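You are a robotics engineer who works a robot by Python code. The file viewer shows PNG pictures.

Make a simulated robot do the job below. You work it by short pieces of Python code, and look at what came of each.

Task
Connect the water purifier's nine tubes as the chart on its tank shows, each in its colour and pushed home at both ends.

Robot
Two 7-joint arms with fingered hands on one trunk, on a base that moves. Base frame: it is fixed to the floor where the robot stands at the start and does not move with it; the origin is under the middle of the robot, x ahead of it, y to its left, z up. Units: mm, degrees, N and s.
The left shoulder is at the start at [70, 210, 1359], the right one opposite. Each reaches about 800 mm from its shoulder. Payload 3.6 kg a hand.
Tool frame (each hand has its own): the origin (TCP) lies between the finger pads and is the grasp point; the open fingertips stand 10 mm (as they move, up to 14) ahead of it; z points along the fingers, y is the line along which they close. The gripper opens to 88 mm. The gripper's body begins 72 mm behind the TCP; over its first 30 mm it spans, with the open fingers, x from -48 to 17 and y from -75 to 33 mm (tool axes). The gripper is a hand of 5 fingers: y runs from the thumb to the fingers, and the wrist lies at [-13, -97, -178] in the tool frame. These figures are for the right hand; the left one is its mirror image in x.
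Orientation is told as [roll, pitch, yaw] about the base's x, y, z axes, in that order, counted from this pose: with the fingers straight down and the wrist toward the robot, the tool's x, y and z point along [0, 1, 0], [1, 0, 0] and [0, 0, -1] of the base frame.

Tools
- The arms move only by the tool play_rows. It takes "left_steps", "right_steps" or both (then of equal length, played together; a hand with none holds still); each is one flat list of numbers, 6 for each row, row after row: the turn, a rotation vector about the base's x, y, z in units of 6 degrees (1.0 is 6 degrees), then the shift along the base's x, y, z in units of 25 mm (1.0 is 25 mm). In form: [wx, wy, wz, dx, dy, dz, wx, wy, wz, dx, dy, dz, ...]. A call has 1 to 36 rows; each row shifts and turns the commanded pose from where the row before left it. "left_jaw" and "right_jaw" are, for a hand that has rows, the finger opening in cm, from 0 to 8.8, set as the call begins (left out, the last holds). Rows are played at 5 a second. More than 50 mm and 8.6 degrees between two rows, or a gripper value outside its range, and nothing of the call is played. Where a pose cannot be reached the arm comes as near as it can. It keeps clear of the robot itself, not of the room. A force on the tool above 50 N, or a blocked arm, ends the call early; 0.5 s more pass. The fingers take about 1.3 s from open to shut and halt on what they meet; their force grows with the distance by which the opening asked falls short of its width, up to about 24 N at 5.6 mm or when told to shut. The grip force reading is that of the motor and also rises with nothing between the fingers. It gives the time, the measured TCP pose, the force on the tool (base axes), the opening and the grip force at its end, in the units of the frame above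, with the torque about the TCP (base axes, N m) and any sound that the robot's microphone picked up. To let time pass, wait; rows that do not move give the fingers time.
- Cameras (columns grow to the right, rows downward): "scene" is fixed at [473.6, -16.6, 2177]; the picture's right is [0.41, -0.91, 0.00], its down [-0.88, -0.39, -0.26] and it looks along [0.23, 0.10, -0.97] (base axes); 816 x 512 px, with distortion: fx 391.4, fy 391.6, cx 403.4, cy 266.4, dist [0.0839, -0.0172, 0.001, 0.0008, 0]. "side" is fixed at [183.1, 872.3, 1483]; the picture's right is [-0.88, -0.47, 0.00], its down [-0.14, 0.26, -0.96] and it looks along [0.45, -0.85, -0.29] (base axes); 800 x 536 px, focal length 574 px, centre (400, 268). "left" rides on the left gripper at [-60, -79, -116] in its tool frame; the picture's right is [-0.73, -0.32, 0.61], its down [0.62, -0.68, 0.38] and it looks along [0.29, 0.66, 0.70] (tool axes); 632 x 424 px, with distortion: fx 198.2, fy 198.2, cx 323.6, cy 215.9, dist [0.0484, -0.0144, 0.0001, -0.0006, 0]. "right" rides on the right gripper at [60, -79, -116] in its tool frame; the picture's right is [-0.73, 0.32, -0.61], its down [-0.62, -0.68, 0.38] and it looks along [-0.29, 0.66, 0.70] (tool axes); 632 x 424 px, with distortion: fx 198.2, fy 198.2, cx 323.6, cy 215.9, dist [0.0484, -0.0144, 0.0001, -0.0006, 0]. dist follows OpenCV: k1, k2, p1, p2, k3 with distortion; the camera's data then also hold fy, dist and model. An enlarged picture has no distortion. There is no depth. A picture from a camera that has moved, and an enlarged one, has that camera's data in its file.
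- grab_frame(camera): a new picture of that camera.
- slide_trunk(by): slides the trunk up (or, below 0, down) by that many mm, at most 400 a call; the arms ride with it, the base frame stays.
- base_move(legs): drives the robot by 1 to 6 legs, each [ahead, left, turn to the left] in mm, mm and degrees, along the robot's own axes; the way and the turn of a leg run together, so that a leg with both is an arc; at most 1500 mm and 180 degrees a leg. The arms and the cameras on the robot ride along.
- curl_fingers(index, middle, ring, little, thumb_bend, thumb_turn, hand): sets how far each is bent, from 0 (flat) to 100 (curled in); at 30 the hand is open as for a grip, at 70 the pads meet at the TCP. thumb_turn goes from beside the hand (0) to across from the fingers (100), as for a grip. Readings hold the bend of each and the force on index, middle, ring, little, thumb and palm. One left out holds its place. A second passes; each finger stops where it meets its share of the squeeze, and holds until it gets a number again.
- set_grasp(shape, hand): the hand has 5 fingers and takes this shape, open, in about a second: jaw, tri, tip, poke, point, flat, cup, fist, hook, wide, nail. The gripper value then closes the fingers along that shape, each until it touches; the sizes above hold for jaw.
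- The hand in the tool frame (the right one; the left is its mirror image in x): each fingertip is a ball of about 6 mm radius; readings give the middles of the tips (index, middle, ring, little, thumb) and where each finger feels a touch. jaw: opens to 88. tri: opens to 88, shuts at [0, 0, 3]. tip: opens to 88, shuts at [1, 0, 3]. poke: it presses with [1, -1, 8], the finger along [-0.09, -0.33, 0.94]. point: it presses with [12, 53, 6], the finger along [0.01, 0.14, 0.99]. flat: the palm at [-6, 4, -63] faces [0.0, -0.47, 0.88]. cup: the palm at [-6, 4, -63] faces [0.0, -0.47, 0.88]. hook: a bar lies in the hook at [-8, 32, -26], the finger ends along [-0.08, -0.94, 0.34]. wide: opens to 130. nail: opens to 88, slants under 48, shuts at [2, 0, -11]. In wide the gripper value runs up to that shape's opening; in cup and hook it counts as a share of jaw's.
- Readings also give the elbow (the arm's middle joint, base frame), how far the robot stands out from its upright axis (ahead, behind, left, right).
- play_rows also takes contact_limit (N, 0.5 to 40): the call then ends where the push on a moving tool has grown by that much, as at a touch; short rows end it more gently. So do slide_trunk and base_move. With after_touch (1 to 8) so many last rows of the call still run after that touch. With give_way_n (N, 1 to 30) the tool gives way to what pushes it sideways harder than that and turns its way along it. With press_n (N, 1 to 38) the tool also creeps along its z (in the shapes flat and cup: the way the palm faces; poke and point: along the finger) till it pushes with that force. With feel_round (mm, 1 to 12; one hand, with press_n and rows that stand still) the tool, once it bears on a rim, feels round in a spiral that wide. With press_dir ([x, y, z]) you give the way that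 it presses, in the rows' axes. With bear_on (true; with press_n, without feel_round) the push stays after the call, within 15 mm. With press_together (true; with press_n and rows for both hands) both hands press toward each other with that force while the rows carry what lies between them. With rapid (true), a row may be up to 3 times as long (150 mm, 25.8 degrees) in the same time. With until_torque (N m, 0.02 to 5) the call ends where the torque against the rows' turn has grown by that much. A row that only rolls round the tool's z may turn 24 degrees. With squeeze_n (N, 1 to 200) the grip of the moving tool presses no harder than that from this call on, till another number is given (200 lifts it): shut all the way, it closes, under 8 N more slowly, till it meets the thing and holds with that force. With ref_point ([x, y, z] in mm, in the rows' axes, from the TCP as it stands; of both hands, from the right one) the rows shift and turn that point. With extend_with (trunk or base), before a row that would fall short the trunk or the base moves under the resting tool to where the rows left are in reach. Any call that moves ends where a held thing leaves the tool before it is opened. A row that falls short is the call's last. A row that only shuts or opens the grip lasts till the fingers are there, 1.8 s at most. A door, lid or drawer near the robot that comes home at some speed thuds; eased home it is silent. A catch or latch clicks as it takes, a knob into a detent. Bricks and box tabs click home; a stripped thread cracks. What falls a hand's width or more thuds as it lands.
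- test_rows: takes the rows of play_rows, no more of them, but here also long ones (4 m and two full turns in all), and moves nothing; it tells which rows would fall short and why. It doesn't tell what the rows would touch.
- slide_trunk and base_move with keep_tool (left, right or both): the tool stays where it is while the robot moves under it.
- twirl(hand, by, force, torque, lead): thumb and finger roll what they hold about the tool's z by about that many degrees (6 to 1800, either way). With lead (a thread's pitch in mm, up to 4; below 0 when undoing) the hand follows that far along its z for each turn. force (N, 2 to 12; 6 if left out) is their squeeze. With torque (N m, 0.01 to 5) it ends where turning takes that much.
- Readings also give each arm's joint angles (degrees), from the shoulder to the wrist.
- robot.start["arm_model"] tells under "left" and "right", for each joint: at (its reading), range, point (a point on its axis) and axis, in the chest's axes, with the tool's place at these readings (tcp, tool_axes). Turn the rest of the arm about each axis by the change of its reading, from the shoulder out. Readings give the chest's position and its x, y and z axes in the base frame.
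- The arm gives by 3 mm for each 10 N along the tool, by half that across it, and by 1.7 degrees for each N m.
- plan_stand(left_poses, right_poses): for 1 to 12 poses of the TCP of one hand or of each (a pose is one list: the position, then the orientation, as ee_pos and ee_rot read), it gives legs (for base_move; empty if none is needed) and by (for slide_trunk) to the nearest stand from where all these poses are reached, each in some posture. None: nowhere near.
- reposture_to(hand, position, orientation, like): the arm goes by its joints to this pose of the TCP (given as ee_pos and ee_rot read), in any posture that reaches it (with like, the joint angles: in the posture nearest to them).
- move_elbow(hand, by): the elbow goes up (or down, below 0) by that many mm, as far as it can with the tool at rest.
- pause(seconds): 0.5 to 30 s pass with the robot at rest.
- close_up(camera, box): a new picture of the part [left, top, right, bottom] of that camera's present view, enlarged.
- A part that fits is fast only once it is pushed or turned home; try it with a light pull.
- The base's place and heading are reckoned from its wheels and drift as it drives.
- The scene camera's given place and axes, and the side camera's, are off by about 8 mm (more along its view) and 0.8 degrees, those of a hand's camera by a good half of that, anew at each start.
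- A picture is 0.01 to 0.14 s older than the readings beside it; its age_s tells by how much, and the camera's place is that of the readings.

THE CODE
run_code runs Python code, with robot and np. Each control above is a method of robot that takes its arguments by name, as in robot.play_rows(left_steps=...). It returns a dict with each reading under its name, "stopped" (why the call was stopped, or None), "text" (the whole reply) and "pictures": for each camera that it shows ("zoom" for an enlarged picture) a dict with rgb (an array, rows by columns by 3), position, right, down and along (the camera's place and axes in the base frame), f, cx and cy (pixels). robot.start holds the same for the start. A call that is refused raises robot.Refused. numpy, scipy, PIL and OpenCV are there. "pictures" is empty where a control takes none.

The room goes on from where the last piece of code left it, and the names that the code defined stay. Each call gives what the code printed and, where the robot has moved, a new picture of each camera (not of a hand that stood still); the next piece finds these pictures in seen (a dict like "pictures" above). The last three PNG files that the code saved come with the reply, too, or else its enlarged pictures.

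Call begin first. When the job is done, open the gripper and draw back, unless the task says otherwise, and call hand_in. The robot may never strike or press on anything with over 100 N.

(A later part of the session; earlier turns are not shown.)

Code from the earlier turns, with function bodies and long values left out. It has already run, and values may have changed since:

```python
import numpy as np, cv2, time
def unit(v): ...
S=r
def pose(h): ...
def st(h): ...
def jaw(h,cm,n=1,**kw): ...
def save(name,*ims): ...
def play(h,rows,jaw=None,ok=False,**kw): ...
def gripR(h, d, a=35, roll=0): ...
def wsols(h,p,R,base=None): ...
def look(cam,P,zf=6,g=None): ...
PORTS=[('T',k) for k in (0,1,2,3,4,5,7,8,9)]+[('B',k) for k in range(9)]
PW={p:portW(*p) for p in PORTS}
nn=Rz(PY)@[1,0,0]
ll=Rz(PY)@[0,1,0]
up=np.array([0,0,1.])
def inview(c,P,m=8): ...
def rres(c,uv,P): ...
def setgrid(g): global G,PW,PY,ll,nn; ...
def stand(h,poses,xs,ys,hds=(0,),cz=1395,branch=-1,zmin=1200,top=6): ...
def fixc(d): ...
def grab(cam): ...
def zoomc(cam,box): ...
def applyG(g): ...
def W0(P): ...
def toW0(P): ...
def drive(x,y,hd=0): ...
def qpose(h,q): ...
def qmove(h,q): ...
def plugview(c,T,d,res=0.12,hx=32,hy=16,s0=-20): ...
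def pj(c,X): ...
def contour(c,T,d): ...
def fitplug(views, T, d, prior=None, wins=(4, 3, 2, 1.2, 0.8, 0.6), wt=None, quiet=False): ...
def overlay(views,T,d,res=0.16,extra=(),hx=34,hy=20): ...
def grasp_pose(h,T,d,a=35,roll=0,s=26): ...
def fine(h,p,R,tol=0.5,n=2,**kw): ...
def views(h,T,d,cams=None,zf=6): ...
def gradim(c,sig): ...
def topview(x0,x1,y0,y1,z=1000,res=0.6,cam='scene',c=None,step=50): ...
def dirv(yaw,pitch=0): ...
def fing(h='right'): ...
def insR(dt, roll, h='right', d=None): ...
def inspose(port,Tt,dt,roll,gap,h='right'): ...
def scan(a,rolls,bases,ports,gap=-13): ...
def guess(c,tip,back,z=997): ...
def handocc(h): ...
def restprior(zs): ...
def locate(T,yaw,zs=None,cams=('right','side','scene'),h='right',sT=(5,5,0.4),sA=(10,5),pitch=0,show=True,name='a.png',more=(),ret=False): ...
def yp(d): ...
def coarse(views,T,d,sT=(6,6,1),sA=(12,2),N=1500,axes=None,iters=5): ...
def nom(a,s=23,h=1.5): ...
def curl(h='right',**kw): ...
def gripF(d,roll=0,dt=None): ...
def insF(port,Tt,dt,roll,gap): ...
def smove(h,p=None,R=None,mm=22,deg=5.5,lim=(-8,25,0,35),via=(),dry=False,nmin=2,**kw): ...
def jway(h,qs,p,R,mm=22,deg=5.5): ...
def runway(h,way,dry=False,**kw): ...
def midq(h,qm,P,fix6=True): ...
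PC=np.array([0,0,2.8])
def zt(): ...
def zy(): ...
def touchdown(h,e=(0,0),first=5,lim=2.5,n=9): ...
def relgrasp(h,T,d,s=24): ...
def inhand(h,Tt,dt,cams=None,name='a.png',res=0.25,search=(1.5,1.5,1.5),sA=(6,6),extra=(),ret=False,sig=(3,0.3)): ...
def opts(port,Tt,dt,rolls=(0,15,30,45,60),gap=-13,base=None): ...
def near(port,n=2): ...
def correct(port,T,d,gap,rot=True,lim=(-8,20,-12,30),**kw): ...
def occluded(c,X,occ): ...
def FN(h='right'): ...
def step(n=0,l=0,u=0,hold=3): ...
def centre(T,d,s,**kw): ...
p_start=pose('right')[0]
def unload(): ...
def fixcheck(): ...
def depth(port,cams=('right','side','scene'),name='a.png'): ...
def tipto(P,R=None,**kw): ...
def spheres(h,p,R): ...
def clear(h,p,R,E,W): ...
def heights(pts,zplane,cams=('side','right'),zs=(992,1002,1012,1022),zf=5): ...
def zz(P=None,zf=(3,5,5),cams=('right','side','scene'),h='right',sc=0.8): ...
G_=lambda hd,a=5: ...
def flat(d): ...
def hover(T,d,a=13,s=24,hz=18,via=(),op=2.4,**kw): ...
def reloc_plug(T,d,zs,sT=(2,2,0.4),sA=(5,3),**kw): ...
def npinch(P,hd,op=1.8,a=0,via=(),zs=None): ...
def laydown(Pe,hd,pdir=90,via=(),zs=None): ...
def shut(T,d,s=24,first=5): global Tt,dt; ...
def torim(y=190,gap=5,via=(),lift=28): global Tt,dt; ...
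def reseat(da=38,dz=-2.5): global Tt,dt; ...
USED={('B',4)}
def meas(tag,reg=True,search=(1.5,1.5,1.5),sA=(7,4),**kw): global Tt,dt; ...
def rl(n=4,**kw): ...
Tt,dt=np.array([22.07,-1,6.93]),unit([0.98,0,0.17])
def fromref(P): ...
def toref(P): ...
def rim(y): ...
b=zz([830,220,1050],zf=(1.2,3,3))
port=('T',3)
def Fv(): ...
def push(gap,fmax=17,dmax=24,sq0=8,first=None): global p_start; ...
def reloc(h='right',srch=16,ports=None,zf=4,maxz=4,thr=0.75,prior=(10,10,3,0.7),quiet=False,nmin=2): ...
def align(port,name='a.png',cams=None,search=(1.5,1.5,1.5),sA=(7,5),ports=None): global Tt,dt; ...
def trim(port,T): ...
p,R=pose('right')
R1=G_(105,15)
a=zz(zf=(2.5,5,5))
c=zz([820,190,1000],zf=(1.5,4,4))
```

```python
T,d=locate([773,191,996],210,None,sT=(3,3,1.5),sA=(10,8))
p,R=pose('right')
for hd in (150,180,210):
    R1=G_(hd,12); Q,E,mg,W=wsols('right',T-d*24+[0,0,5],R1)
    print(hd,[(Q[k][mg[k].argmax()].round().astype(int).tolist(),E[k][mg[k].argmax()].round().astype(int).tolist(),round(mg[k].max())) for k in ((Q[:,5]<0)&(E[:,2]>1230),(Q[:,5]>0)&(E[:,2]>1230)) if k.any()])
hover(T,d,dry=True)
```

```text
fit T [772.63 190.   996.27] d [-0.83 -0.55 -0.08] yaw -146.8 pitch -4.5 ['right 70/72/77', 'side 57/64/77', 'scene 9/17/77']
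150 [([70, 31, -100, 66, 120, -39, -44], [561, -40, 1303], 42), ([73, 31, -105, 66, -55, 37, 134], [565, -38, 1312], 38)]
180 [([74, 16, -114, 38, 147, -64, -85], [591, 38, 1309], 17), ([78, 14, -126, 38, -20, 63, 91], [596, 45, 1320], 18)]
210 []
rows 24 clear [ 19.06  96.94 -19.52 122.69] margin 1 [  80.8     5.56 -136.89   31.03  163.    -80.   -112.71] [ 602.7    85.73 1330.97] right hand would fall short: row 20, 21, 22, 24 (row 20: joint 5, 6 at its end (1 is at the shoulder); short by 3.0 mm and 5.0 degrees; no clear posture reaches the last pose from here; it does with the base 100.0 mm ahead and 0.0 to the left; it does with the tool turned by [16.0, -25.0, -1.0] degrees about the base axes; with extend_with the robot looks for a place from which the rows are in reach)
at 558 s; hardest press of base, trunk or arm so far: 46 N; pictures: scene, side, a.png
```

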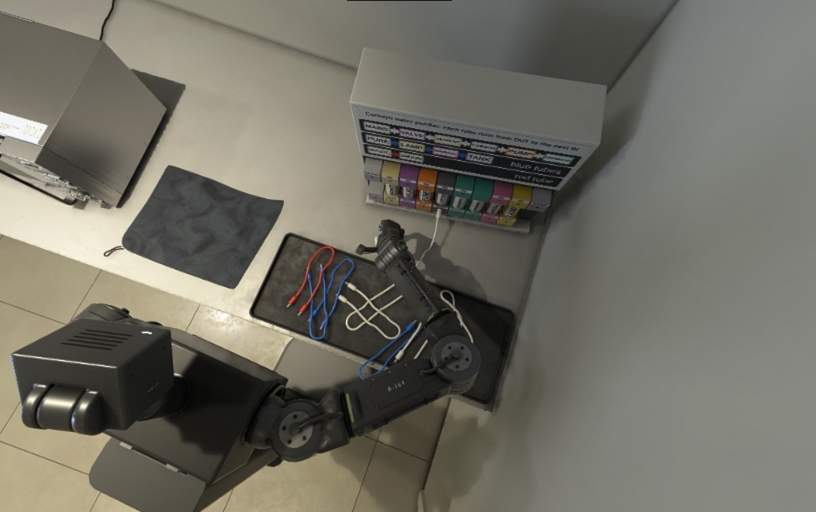

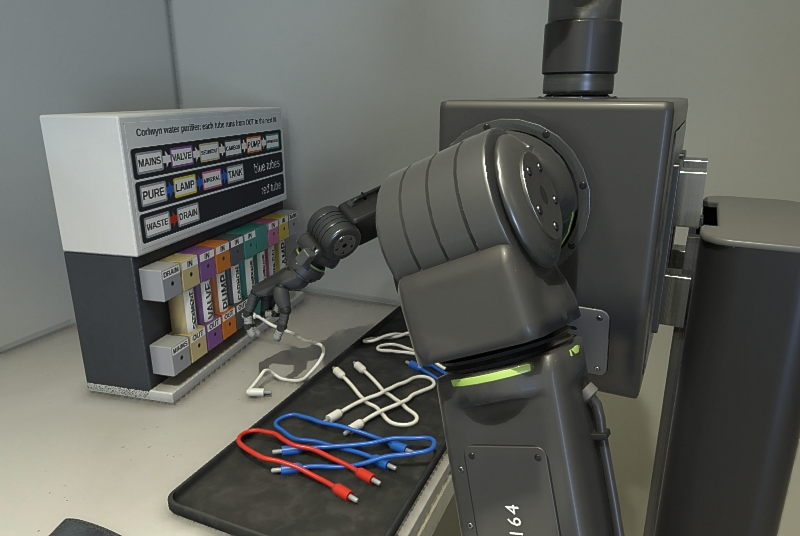

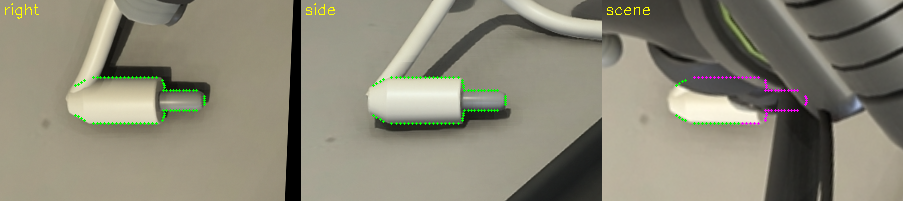

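```python
def cageturn(T,d,hd0,hd1,zs=None,op=3.8,shift=(0,0),via=()):
    zs=zt() if zs is None else zs
    C=T-d*24; R=G_(hd0,4); root=T-d*41; C=np.array([C[0],C[1],zs+9.0]); p=C-R@PC
    smove('right',p+[0,0,12],R,via=list(via)+[(p+[0,0,40],R)],jaw=op); e=C-(pose('right')[0]+R@PC)
    touchdown('right',e[:2],first=7,lim=2.5); z=pose('right')[0][2]+1.0; jaw('right',1.5,4); im=zz(C,zf=(2.5,6,6))
    R1=G_(hd1,4); C1=root+dirv(hd1)*17+[*shift,0]; p1=C1-R1@PC; p1[2]=z; pm=(pose('right')[0]+p1)/2; pm[2]=z
    smove('right',p1,R1,via=[(pm,G_((hd0+hd1)/2,4))]); jaw('right',2.4,2); p,R=pose('right')
    smove('right',p+[0,0,14],G_(hd1,11)); return p+R@PC+dirv(hd1)*24,im
Tg,im=cageturn(T,d,165,100,shift=(-8,-6)); save('b.png',*im)
rl(); T,d=locate([Tg[0],Tg[1],zt()+7],100,None,sT=(4,3,1.5),sA=(12,8)); save('c.png',*zz(Tg,zf=(2.5,6,6)))
```

```text
>> stopped in row 9 (right hand): the force on the tool changed by as much as was asked; the commanded pose now lies on the row's line, as far along as the tool got
  >> stopped in row 14 (right hand): the held thing left the tool; the commanded pose is now the measured one
Traceback (most recent call last):
  File "code131", line 7, in cageturn
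    smove('right',p1,R1,via=[(pm,G_((hd0+hd1)/2,4))]); jaw('right',2.4,2); p,R=pose('right')
    ~~~~~^^^^^^^^^^^^^^^^^^^^^^^^^^^^^^^^^^^^^^^^^^^^
  File "code66", line 18, in smove
    r=play(h,rows,**kw); guard(h); p1,R1=pose(h); e=np.linalg.norm(p1-p); ea=ang(R1,R)
  File "code9", line 17, in play
    r=upd(robot.play_rows(**a,**kw),ok)
  File "code9", line 11, in upd
    if (r.get('stopped') and not ok) or bad: raise Halt(str(r.get('stopped')))
                                             ^^^^^^^^^^^^^^^^^^^^^^^^^^^^^^^^^
Halt: stopped in row 14 (right hand): the held thing left the tool; the commanded pose is now the measured one
at 570 s; hardest press of base, trunk or arm so far: 46 N; pictures: scene, right, side, 1493_zoom.png, 1495_zoom.png, 1497_zoom.png
```

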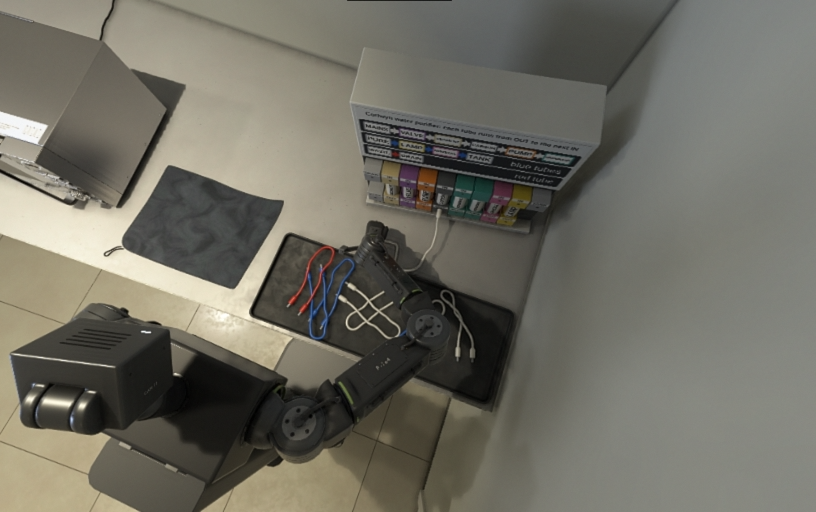

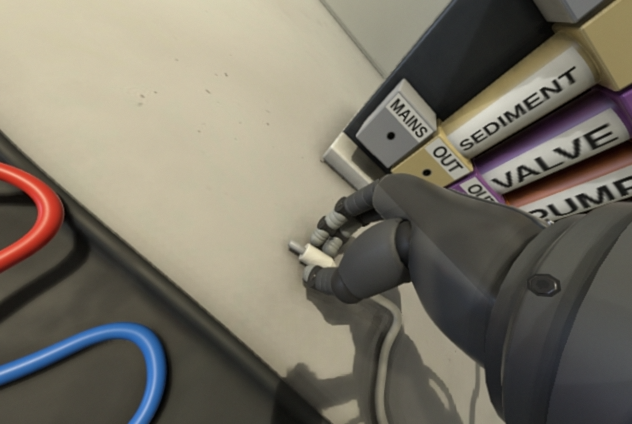

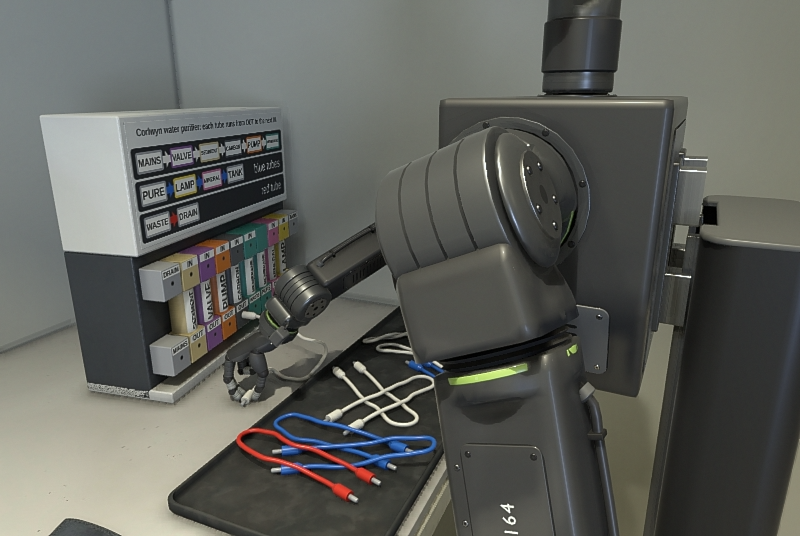

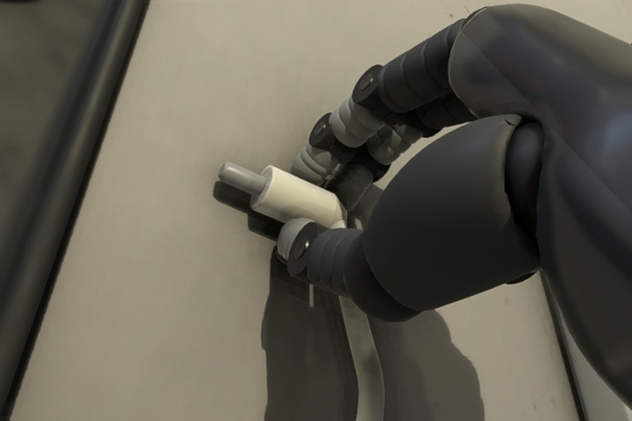

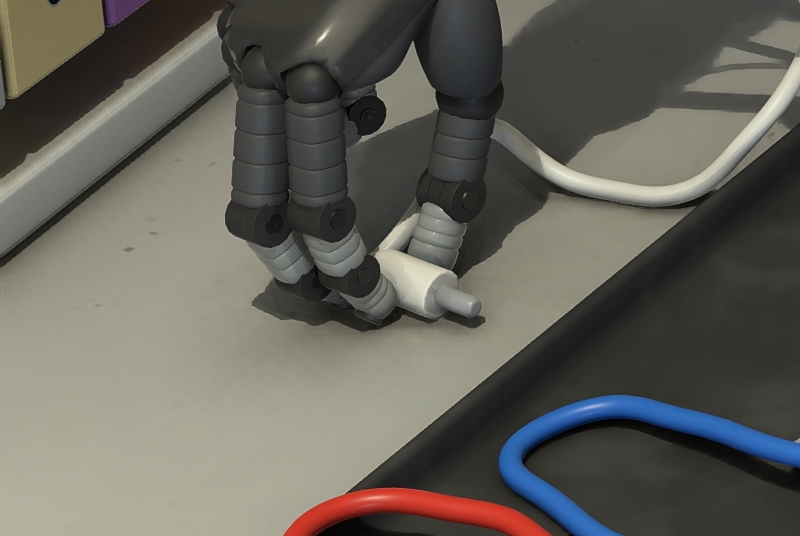

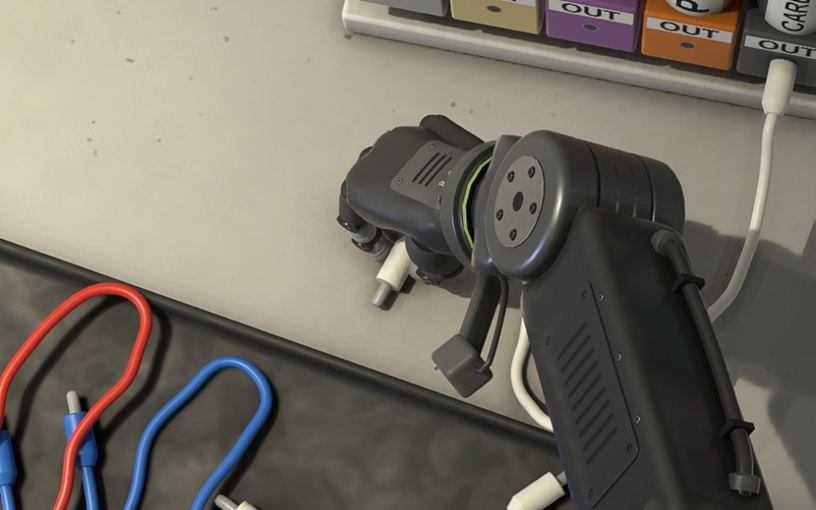

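```python
jaw('right',2.4,2); p,R=pose('right'); hd=yp(R[:,0])[0]; print(hd)
smove('right',p+[0,0,12],gripR('right',dirv(hd),11,-2)); Tg=p+R@PC+dirv(hd)*25
rl(); T,d=locate([Tg[0],Tg[1],zt()+7],hd,None,sT=(3,3,1.5),sA=(10,6)); print(relgrasp('right',T,d))
```

```text
105.41503804465559
  rl: no ports in view
fit T [788.75 244.74 996.91] d [-0.28  0.96 -0.05] yaw 106.5 pitch -3.0 ['right 59/59/77', 'side 67/67/69', 'scene 2/3/75']
[-1.54 -0.16 12.55]
at 572 s; hardest press of base, trunk or arm so far: 46 N; pictures: scene, right, side, a.png
```

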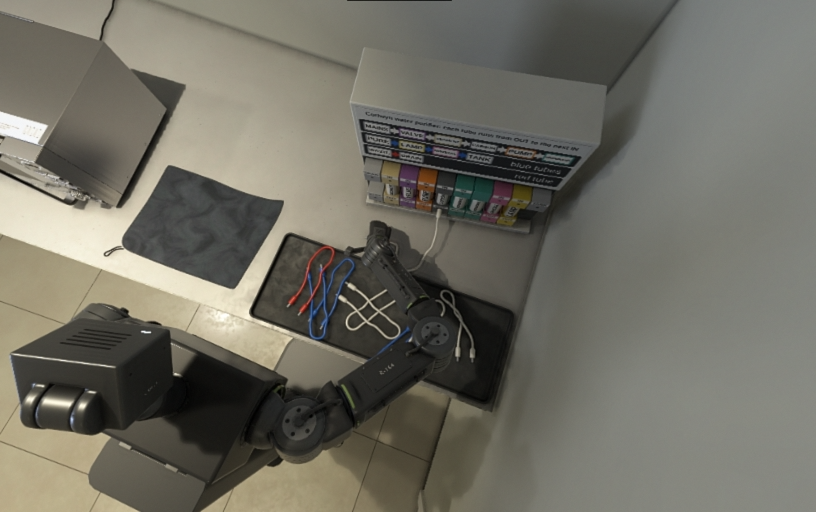

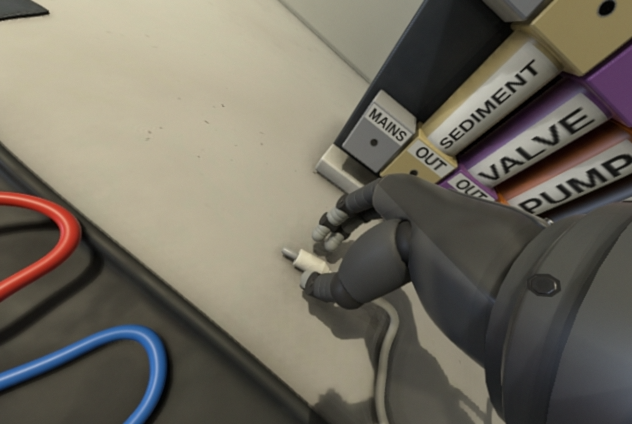

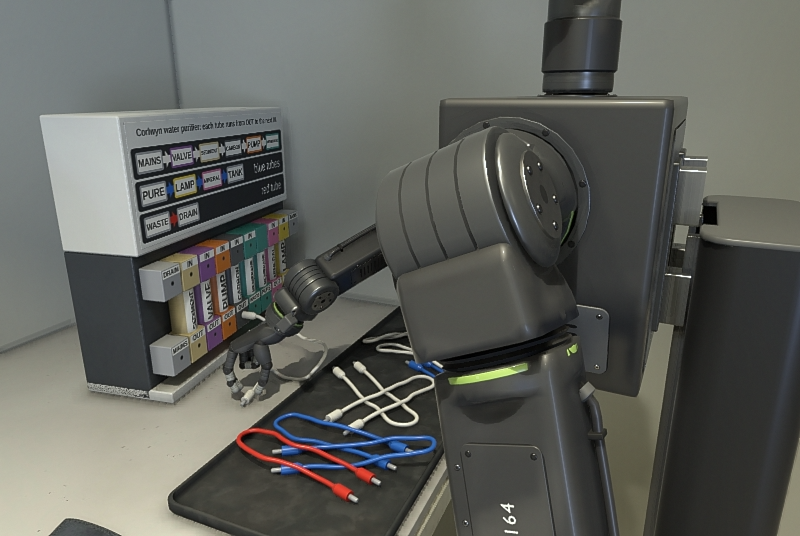

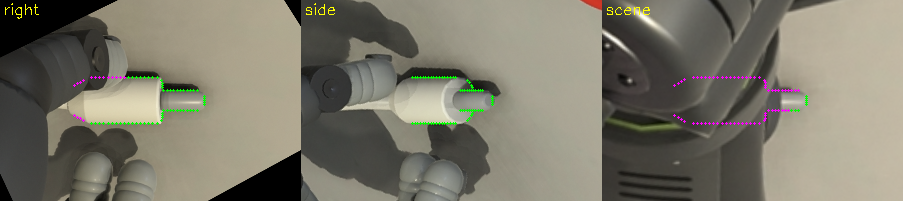

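```python
def rl(n=4,**kw):
    g=grab('right'); p,R=pose('right'); oc=handocc('right')
    ps=[q for q in PORTS if q not in USED and inview(g,PW[q],10) and not occluded(g,(PW[q]-nn*3)[None],oc)[0]]
    ps.sort(key=lambda q: np.linalg.norm(PW[q]-g['position'])/max(0.2,unit(PW[q]-g['position'])@nn))
    if len(ps)<1: print('  rl: no ports in view'); return
    return reloc(ports=ps[:n],srch=kw.pop('srch',7),zf=4,maxz=3,prior=(4,4,4,0.1) if len(ps)>1 else (2,2,2,0.02),nmin=1,**kw)
shut(T,d,first=6); im0=meas('shut'); im1=torim(190); im2=reseat(da=33); save('a.png',np.vstack([im0,im1,im2]))
```

```text
>> stopped in row 9 (right hand): the force on the tool changed by as much as was asked; the commanded pose now lies on the row's line, as far along as the tool got
  rel at touch [-0.62 -0.24  0.9 ] PCz-Cz 1.0
  tips [[7.4, 9.9, 3.7], [-8.2, 10.4, 3.8], [-0.1, -11.2, 2.2]] touch [[7.1, 7.4, 3.7], [-8.7, 8.5, 4.7], [0.0, -7.2, 2.8]] f [3.6, 5.1, 0.0, 0.1, 6.7, 0.0] open 10.8 grip 7.5 t 576.2
reloc: too few holes 0
shut t 576.2 grip 7.5 [3.6, 5.1, 0.0, 0.1, 6.7, 0.0]
fit T [789.87 243.56 996.4 ] d [-0.26  0.96 -0.06] yaw 104.8 pitch -3.6 ['right 39/39/77', 'side 44/47/69', 'scene 4/5/75']
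  in hand: tip [20.71  0.52  8.02] a 14.6 skew 0.3 s 21.4 y 0.4 deep 0.2
reloc [('B0', 0.99), ('B1', 0.99), ('B2', 0.95), ('T3', 0.98)] change [ 0.77 -0.49 -0.3  -0.01] rms 0.04
rim t 578.3 grip 7.2 [2.7, 4.0, 0.0, 0.1, 6.5, 0.0]
fit T [ 722.61  213.81 1014.2 ] d [-0.18  0.97 -0.12] yaw 100.8 pitch -7.1 ['right 36/37/77', 'side 30/45/69', 'scene 11/14/73']
  in hand: tip [19.57 -0.78 12.77] a 21.6 skew -6.3 s 21.8 y 1.6 deep -2.1
  centre-rim [ 0.74 -0.    9.45] yaw,pitch (100.76525379524237, -7.148009213158081)
  >> stopped in row 4 (right hand): the force on the tool changed by as much as was asked; the commanded pose now lies on the row's line, as far along as the tool got
  on rim [ 0.52 -0.    9.05] [1.0, -0.9, 1.2]
  F [0.5, 1.1, 2.8]
  tips [[8.5, 9.8, 4.0], [-7.3, 9.6, 4.0], [0.3, -9.8, 2.1]] touch [[7.4, 7.3, 5.2], [-5.8, 6.9, 0.7], [2.2, -6.1, 2.5]] f [3.9, 3.1, 0.1, 0.1, 7.6, 0.0] open 7.8 grip 5.0 t 586.6
reloc [('B1', 0.98), ('B2', 0.97), ('B0', 0.99), ('B3', 0.99)] change [ 0.09 -0.05 -1.57 -0.01] rms 0.02
reseat t 586.6 grip 5.0 [3.9, 3.1, 0.1, 0.1, 7.6, 0.0]
fit T [ 725.    213.04 1015.3 ] d [-0.16  0.98  0.06] yaw 99.3 pitch 3.5 ['right 32/34/73', 'side 39/44/69', 'scene 26/34/75']
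  in hand: tip [15.32 -0.35 18.55] a 44.0 skew -5.1 s 21.9 y 1.6 deep -0.7
at 587 s; hardest press of base, trunk or arm so far: 46 N; pictures: scene, right, side, a.png
```

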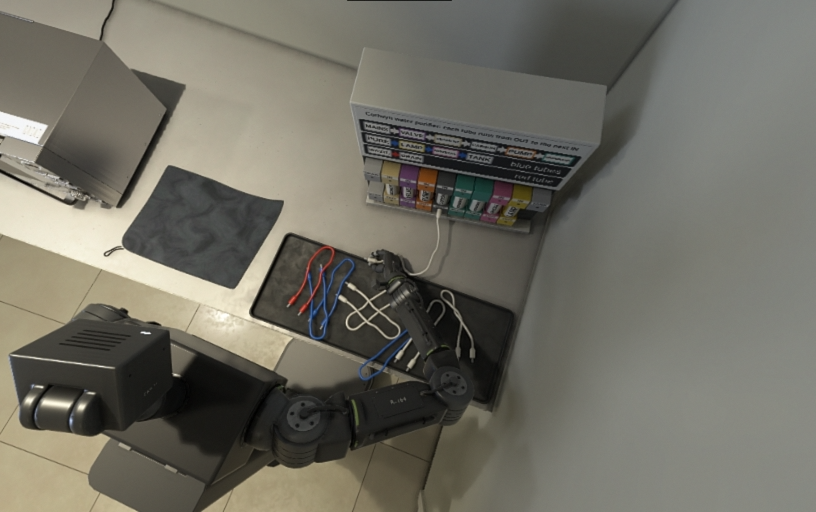

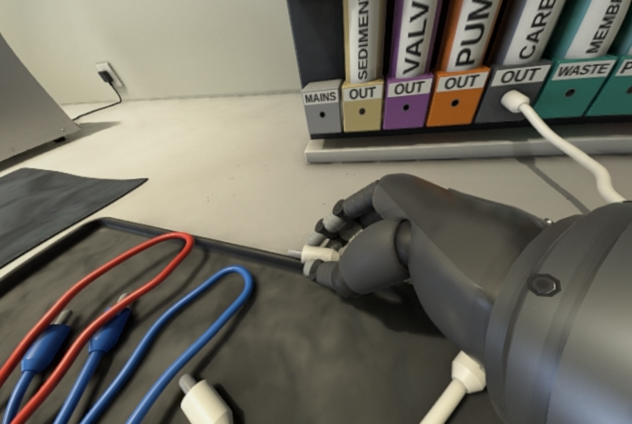

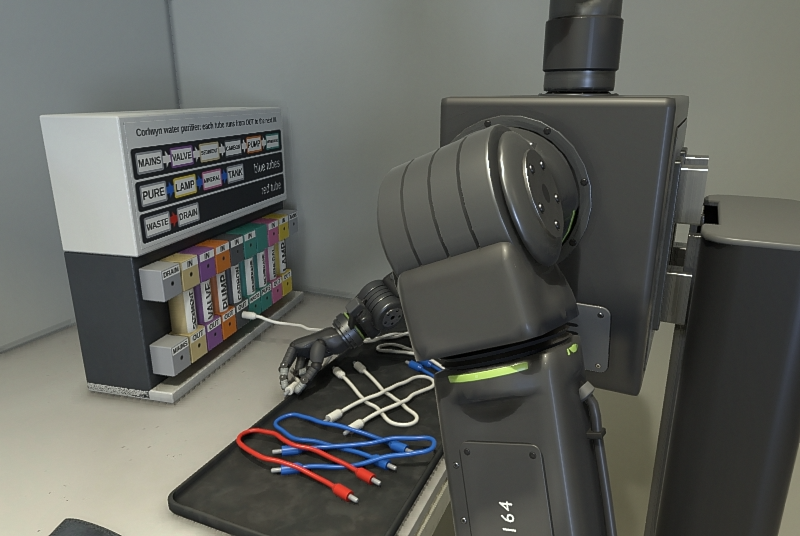

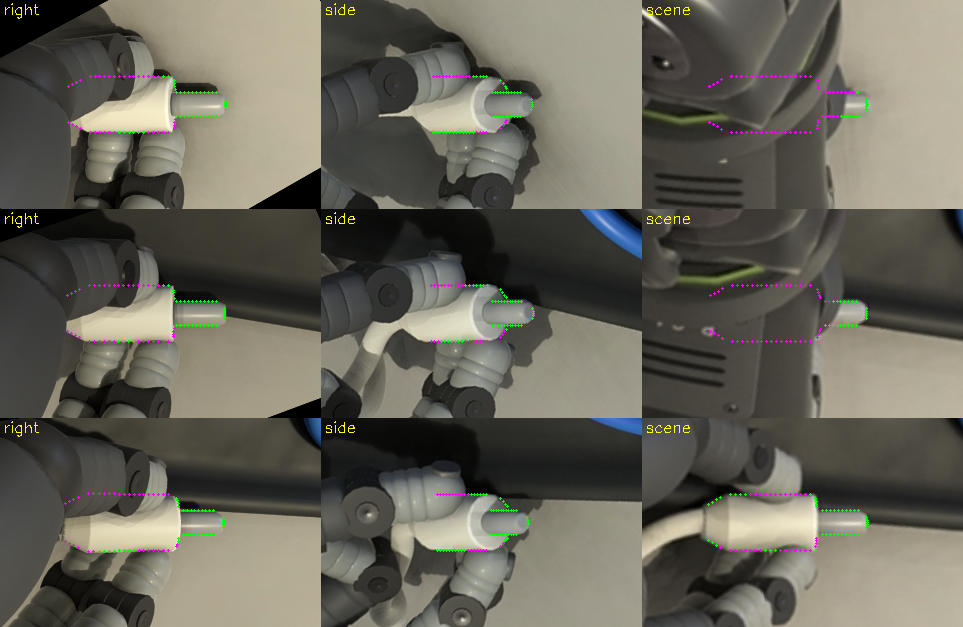

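```python
def toport(port,roll=35,gap=30,via=None,dry=False,lift=35):
    p,R=pose('right'); p1,R1=inspose(port,Tt,dt,roll,gap)
    if via is None: via=[(p+[0,0,lift],R),(p1-nn*45+[0,0,0],insR(dt,roll*0.8,d=dirv(G[3]+12)))]
    smove('right',p1,R1,via=via,dry=dry)
    if not dry: st('right')
def pushto(gap,dep,sq=None,fmax=15,stepn=2.0,fresh=True):
    global p_start,cmd_,lu_
    if fresh: p_start=pose('right')[0]; cmd_=0; lu_=[0,0]
    log=[]; res='far'
    for k in range(24):
        n=gap+1.5 if (k==0 and fresh) else (stepn if -Fv()[0]<8 else 1.5)
        kw=dict(jaw=0,squeeze_n=sq) if (sq and k==0) else {}
        r=play('right',[[0,0,0,*((nn*n+ll*lu_[0]+up*lu_[1])/25)]]+[[0]*6]*2,ok=True,**kw); cmd_+=n
        F=Fv(); adv=cmd_-gap+0.62*min(0,F[0]+0.4); log.append('c%.1f e%.1f a%.1f F%s o%.1f'%(cmd_-gap,adv,(pose('right')[0]-p_start)@nn-gap,F.round(1),S['right_opening']))
        lu_=[float(np.clip(0.3*F[1],-1.2,1.2))*(abs(F[1])>0.9),float(np.clip(0.35*F[2],-1.2,1.2))*(abs(F[2])>0.9)]
        if 'snap' in r['text'] or 'click' in r['text']: res='snap'; break
        if r.get('stopped'): res='stopped'; break
        if S['right_opening']<2.5: res='grip'; break
        if -F[0]>4.5 and adv<1.5: res='missed'; break
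        if -F[0]>fmax: res='force'; break
        if adv>dep: res='depth'; break
    print('\n'.join(log)); print(res,S['right_finger forces']); return res
toport(port,38); T,d=align(port,sA=(10,5),search=(2,2,2),name=None)
correct(port,T,d,3.5); T,d=align(port,name='b.png'); st('right')
```

```text
right t 591.5 p [882.7, 95.7, 1190.6] rot [39.7, 37.9, -84.4] F [-0.6, -0.1, -0.7] M [0.0, 0.0, 0.03] open 7.8 grip 5.8 
   q [67.3, 44.4, -66.3, 92.0, 50.7, -76.6, 153.3] elbow [526.9, -95.0, 1322.0]
reloc [('T3', 0.98), ('T4', 0.84), ('T2', 0.97), ('T1', 0.97)] change [-1.35  0.69  0.75 -0.05] rms 0.07
fit T [ 907.46  101.37 1188.24] d [0.97 0.23 0.02] yaw 13.4 pitch 1.2 ['right 39/41/75', 'side 52/53/71', 'scene 9/15/71']
  in hand: tip [16.93 -1.09 19.06] a 43.6 skew -6.9 s 23.4 y 1.7 deep -0.1
  tip vs hole: gap 28.0 left -0.87 up -0.98 | nose left 1.1 up 1.2 deg
reloc [('T3', 0.94), ('T2', 0.9), ('T1', 0.98)] change [ 0.43 -0.62 -0.23 -0.01] rms 0.04
fit T [ 932.45  106.81 1188.88] d [ 0.98  0.21 -0.02] yaw 12.4 pitch -1.0 ['right 36/40/73', 'side 52/52/69', 'scene 6/10/71']
  in hand: tip [17.35 -0.5  19.47] a 44.9 skew -5.9 s 24.0 y 2.0 deep 0.5
  tip vs hole: gap 2.7 left -0.17 up -0.11 | nose left 0.2 up -1.0 deg
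right t 593.0 p [907.0, 102.0, 1191.9] rot [39.0, 37.8, -85.9] F [0.9, 0.4, 0.0] M [-0.01, 0.0, 0.01] open 7.6 grip 5.8 
   q [71.6, 40.2, -70.3, 84.3, 52.5, -75.1, 152.6] elbow [547.4, -76.5, 1332.2]
at 593 s; hardest press of base, trunk or arm so far: 46 N; pictures: scene, right, side, b.png
```

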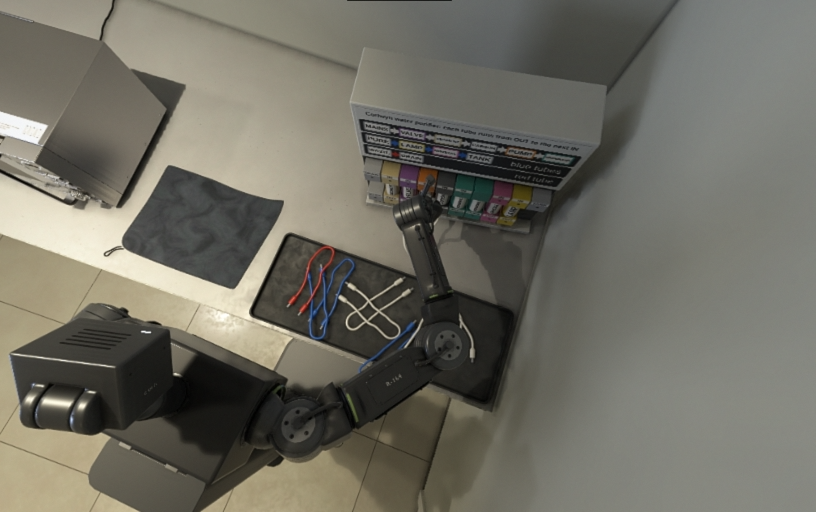

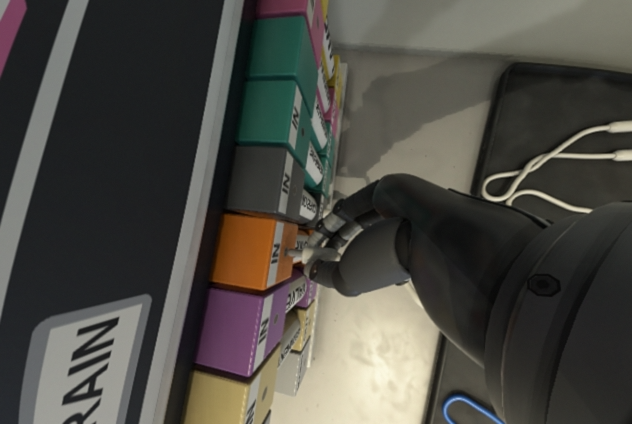

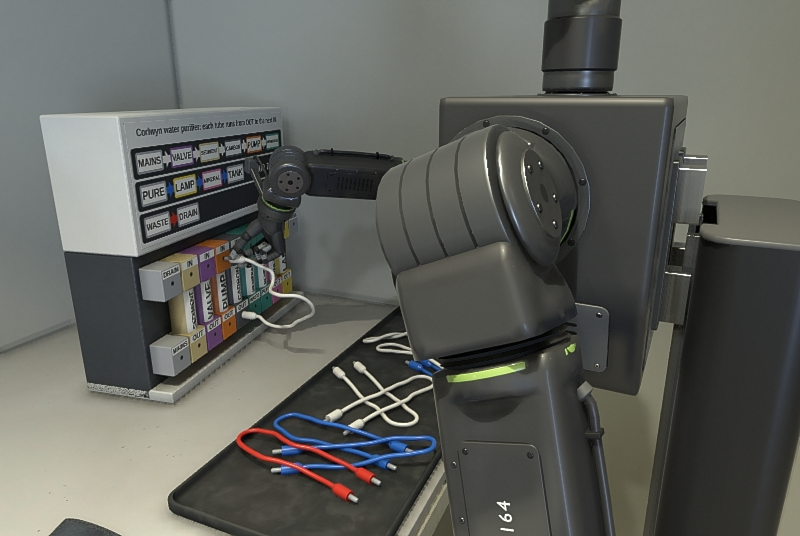

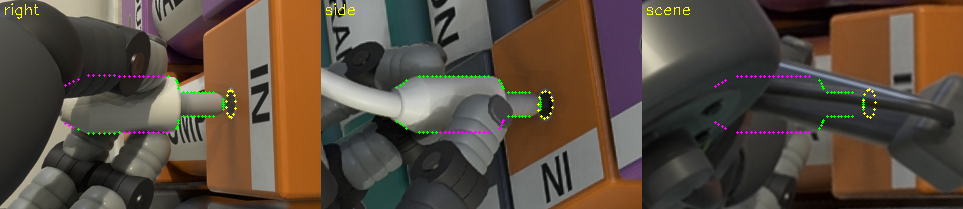

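```python
def seen_depth(port,dep,name='a.png'):
    global Tt,dt
    p,R=pose('right'); T=PW[port]+nn*dep; d=unit(R@dt+nn); v=views('right',T,d)
    pr=lambda T_,d_: np.r_[((T_-d_*((T_-PW[port])@nn)-PW[port])@ll)/0.5,(T_-d_*((T_-PW[port])@nn)-PW[port])[2]/0.5,(d_-nn)/0.12]
    T,d=coarse(v,T,d,(2.0,0.3,0.3),(3,3),axes=[nn,ll,up],N=600,iters=4)
    T,d=fitplug(v,T,d,pr,wins=(1.5,1.0,0.7,0.6),quiet=True); im=overlay(v,T,d,res=0.25,hx=40,hy=22)
    Tt=R.T@(T-p); dt=R.T@d; s_=(Tt-PC)@dt
    print('  depth %.1f nose left %.1f up %.1f | s %.1f a %.1f'%((T-PW[port])@nn,np.degrees(np.arcsin(d@ll)),np.degrees(np.arcsin(d[2])),s_,np.degrees(np.arctan2(dt[2],dt[0]))))
    if name: save(name,im)
    return T,d
g=trim(port,T); res=pushto(g,5.5,fmax=8); T,d=seen_depth(port,5.5)
```

```text
c1.5 e1.5 a1.3 F[ 0.2  0.3 -0.6] o7.6
c3.5 e3.2 a3.2 F[-1.   0.2  0.1] o7.6
c5.5 e4.1 a4.1 F[-2.7 -0.1 -0.3] o8.2
c7.5 e5.3 a6.5 F[-4.  -0.3 -0.6] o8.8
c9.5 e7.1 a8.1 F[-4.3 -0.4 -0.9] o8.8
depth [4.2, 5.4, 0.0, 0.0, 7.8, 0.0]
  depth 6.0 nose left 3.0 up -2.0 | s 21.7 a 47.3
at 597 s; hardest press of base, trunk or arm so far: 46 N; pictures: scene, right, side, a.png
```

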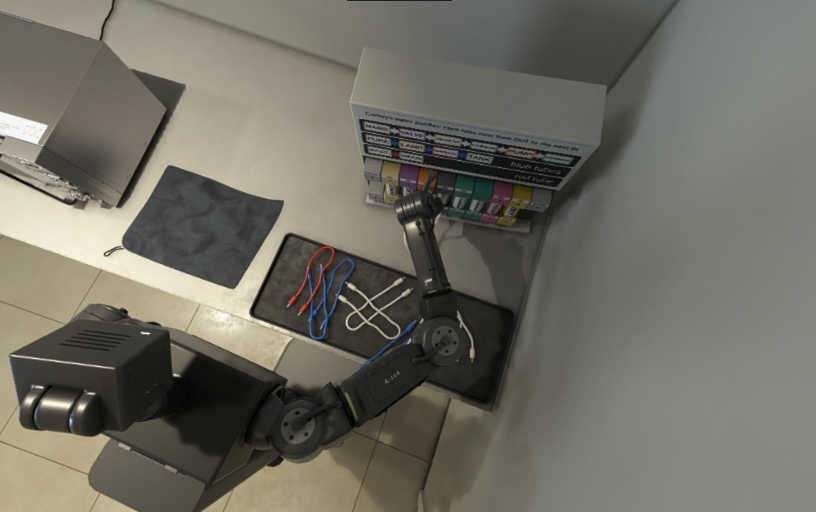

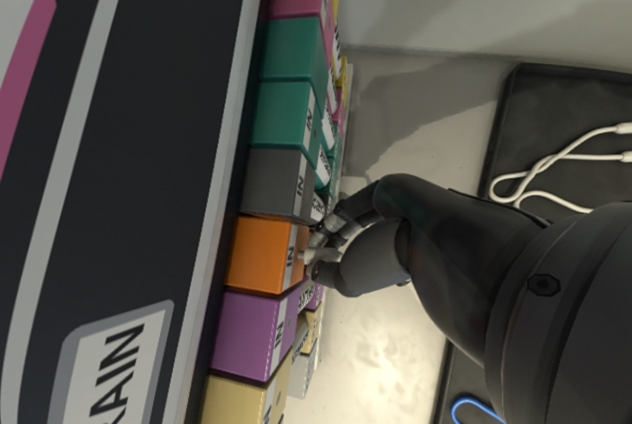

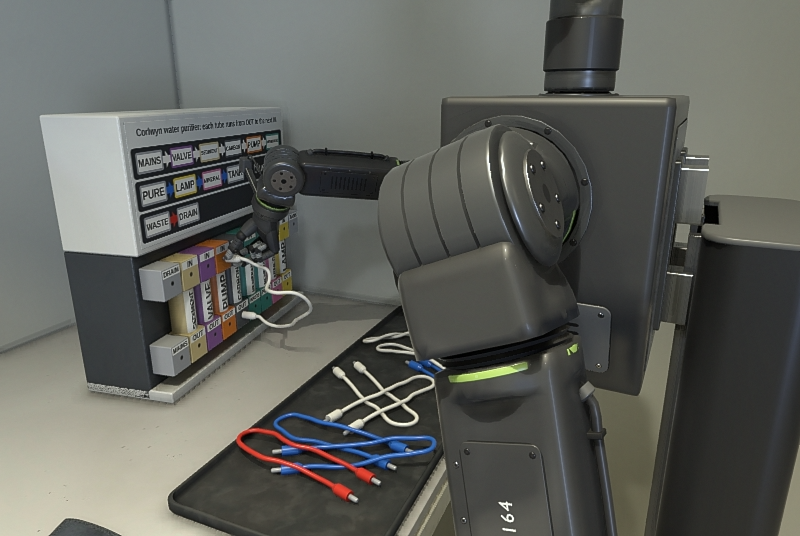

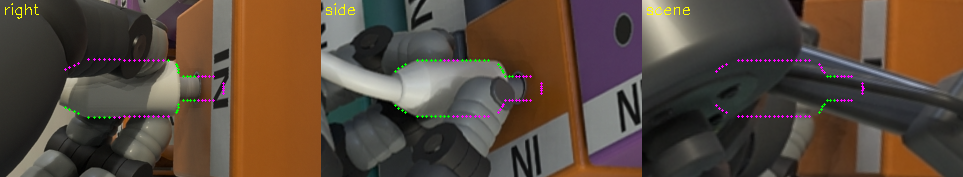

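```python
res=pushto(g,11.5,sq=13,fresh=False,fmax=11.5); T,d=seen_depth(port,10)
```

```text
c11.5 e8.5 a8.2 F[-5.2 -0.5 -0.1] o7.5
c13.5 e8.4 a8.4 F[-8.6 -0.6 -0.4] o7.8
c15.0 e9.3 a8.9 F[-9.6 -0.3 -0.5] o7.9
c16.5 e10.0 a10.7 F[-10.9  -0.1  -0.9] o7.9
c18.0 e10.5 a11.2 F[-12.5   0.1  -0.7] o8.0
force [7.0, 8.2, 0.0, 0.1, 14.5, 0.0]
  depth 7.7 nose left 3.7 up 0.2 | s 20.3 a 46.0
at 601 s; hardest press of base, trunk or arm so far: 46 N; pictures: scene, right, side, a.png
```

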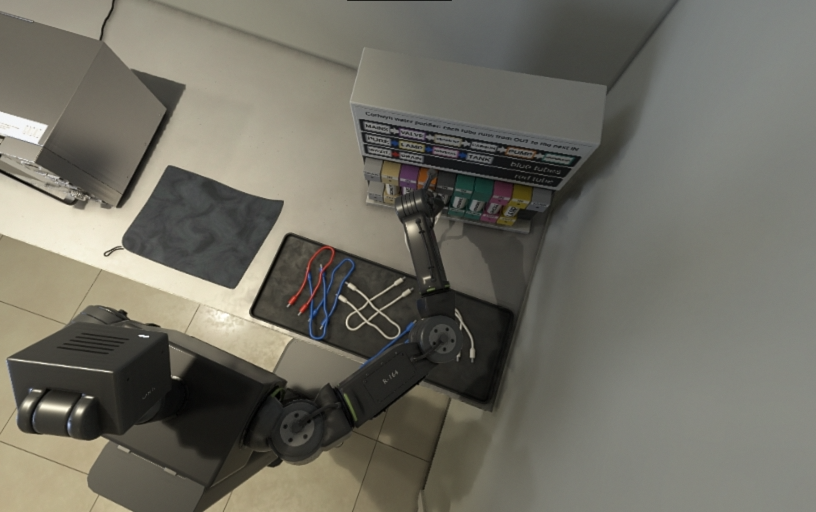

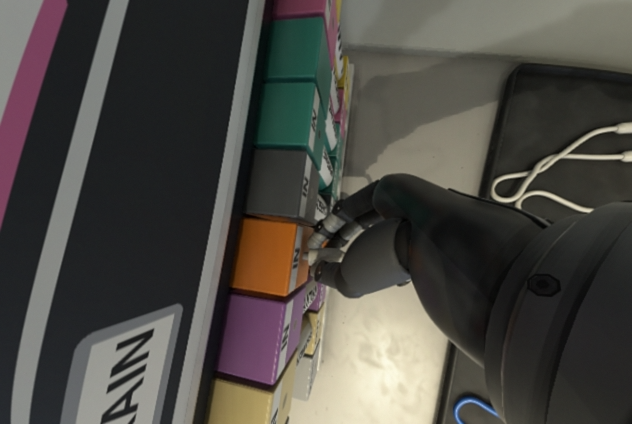

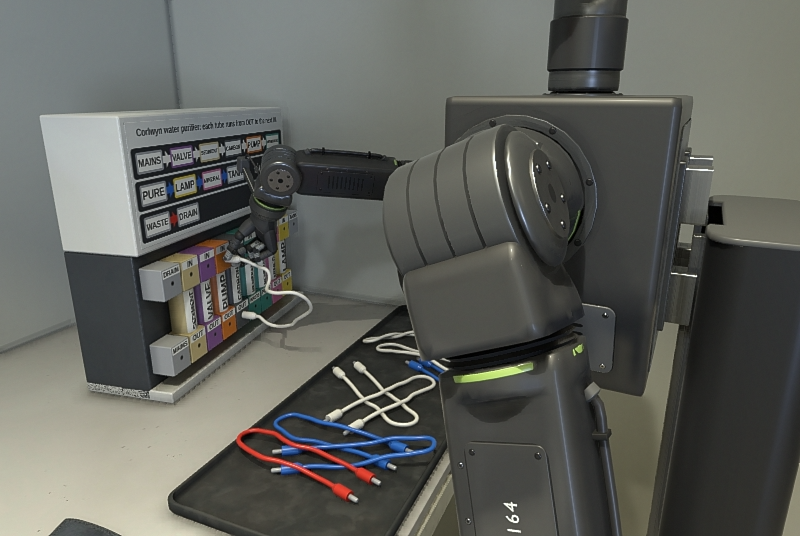

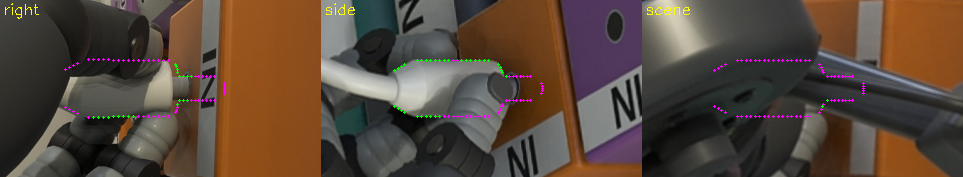

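```python
def unload():
    for k in range(6):
        f=-Fv()[0]
        if f<1.6: break
        play('right',[[0,0,0,*(-nn*min(9,f*0.55)/25)]]+[[0]*6]*2,ok=True)
def regrip(port,dep,s=29,sq=20):
    unload(); jaw('right',1.9,3); play('right',[[0,0,0,*(-nn*8/25)]]+[[0]*6]*1)
    reloc(ports=[q for q in near(port,3) if q not in USED and q!=port][:4],srch=6,zf=4,maxz=3,prior=(1.5,1.5,1.5,0.05),thr=0.68,nmin=1,quiet=True)
    T,d=seen_depth(port,dep,name='b.png'); centre(T,d,s); play('right',[[0]*6]*4,0,squeeze_n=8); play('right',[[0]*6]*2,0,squeeze_n=sq); fing(); print(Fv())
    return (T-PW[port])@nn
dep=regrip(port,7.7); res=pushto(-dep,14,fmax=17); T,d=seen_depth(port,12)
```

```text
depth 7.7 nose left 0.5 up 2.1 | s 30.8 a 42.3
  tips [[7.5, 5.9, 3.9], [-9.1, 4.9, 2.8], [-1.2, -13.9, 1.7]] touch [[6.3, 2.2, 2.9], [-6.8, 3.0, 2.0], [0.9, -10.4, 1.8]] f [6.6, 5.7, 0.0, 0.0, 12.6, 0.1] open 6.4 grip 13.9 t 609.4
[ 0.74 -0.51 -0.04]
c1.5 e1.5 a0.7 F[ 0.5 -0.2  0.3] o5.1
c3.5 e2.3 a3.1 F[-2.3 -1.2  0.5] o2.1
grip [8.2, 8.6, 0.0, 0.0, 16.6, 0.1]
  depth 11.5 nose left 2.2 up 3.4 | s 38.4 a 42.4
at 612 s; hardest press of base, trunk or arm so far: 46 N; pictures: scene, right, side, b.png, a.png
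```

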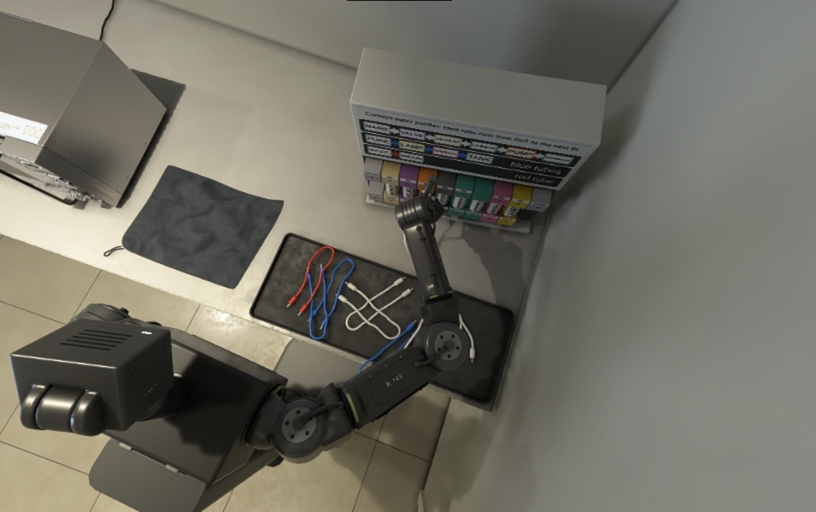

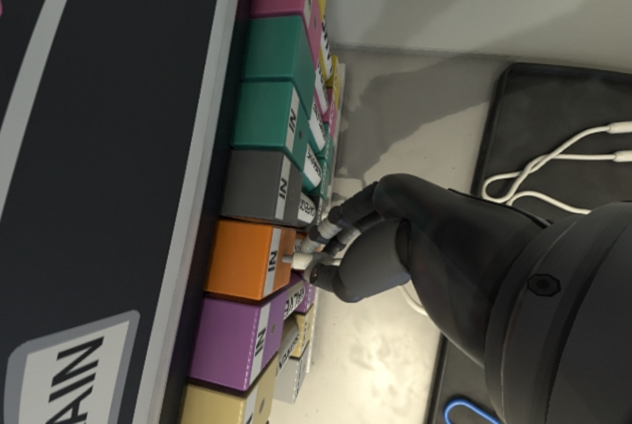

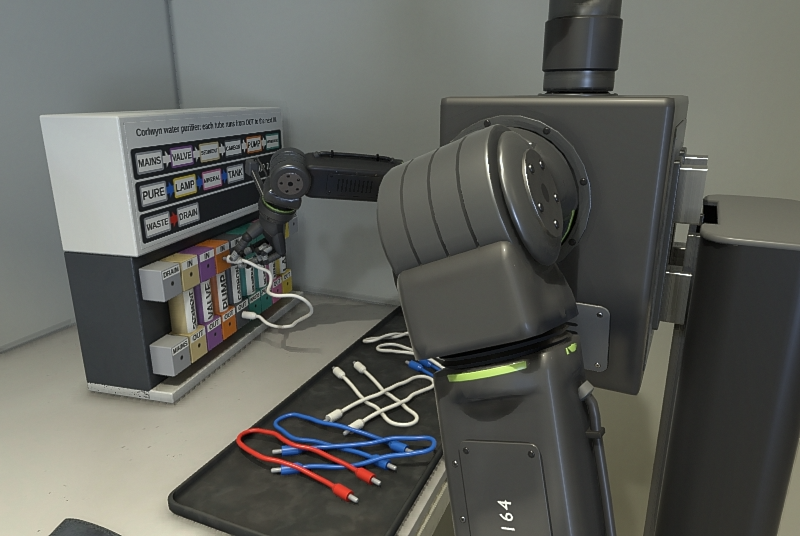

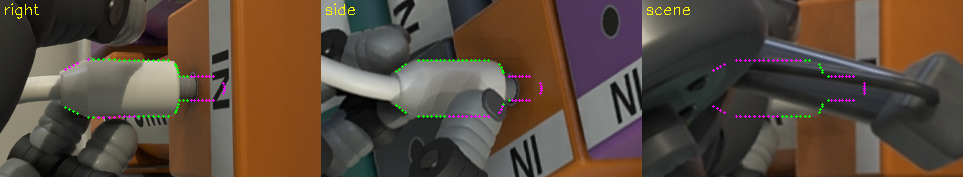

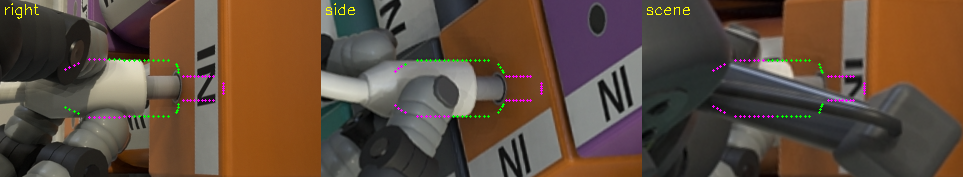

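```python
fing(); T,d=seen_depth(port,3.5,name='b.png')
def pushto(d0,dep,sq=None,fmax=15,stepn=2.0,fresh=True,omin=2.5):
    # d0: present depth of the tip (negative: gap)
    global p_start,cmd_,lu_
    if fresh: p_start=pose('right')[0]; cmd_=0; lu_=[0,0]
    log=[]; res='far'
    for k in range(24):
        n=max(stepn,1.5-d0) if (k==0 and fresh) else (stepn if -Fv()[0]<8 else 1.5)
        kw=dict(jaw=0,squeeze_n=sq) if (sq and k==0) else {}
        r=play('right',[[0,0,0,*((nn*n+ll*lu_[0]+up*lu_[1])/25)]]+[[0]*6]*2,ok=True,**kw); cmd_+=n
        F=Fv(); adv=cmd_+d0+0.62*min(0,F[0]+0.4); log.append('c%.1f e%.1f a%.1f F%s o%.1f'%(cmd_+d0,adv,(pose('right')[0]-p_start)@nn+d0,F.round(1),S['right_opening']))
        lu_=[float(np.clip(0.3*F[1],-1.2,1.2))*(abs(F[1])>0.9),float(np.clip(0.35*F[2],-1.2,1.2))*(abs(F[2])>0.9)]
        if 'snap' in r['text'] or 'click' in r['text']: res='snap'; break
        if r.get('stopped'): res='stopped'; break
        if S['right_opening']<omin: res='grip'; break
        if -F[0]>4.5 and adv<1.5: res='missed'; break
        if -F[0]>fmax: res='force'; break
        if adv>dep: res='depth'; break
    print('\n'.join(log)); print(res,S['right_finger forces']); return res
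dep=(T-PW[port])@nn
res=pushto(dep,7,sq=12,fmax=9,omin=0.8); fing(); T,d=seen_depth(port,7)
```

```text
tips [[11.0, 3.1, 2.9], [-5.5, 7.3, 4.5], [-1.3, -12.7, 2.0]] touch [[8.9, -0.1, 4.3], [-5.4, 3.6, 3.9], [-0.1, -10.0, 2.9]] f [8.2, 8.6, 0.0, 0.0, 16.6, 0.1] open 2.1 grip 16.9 t 611.8
  depth 3.3 nose left 2.9 up 3.1 | s 30.2 a 43.0
c5.3 e4.1 a5.0 F[-2.3 -0.2  0.9] o3.4
c7.3 e5.2 a5.8 F[-3.8 -0.1  1.2] o3.3
c9.3 e7.1 a7.8 F[-4.  -1.   0.8] o3.3
depth [7.7, 6.7, 0.0, 0.1, 13.8, 0.0]
  tips [[7.4, 5.2, 3.9], [-8.7, 6.2, 3.8], [-1.9, -13.9, 2.1]] touch [[4.3, 1.7, 4.8], [-8.6, 2.9, 2.1], [-1.2, -10.6, 3.3]] f [7.7, 6.7, 0.0, 0.1, 13.8, 0.0] open 3.3 grip 11.5 t 614.6
  depth 6.7 nose left -0.7 up 1.8 | s 28.9 a 42.0
at 615 s; hardest press of base, trunk or arm so far: 46 N; pictures: scene, right, side, b.png, a.png
```

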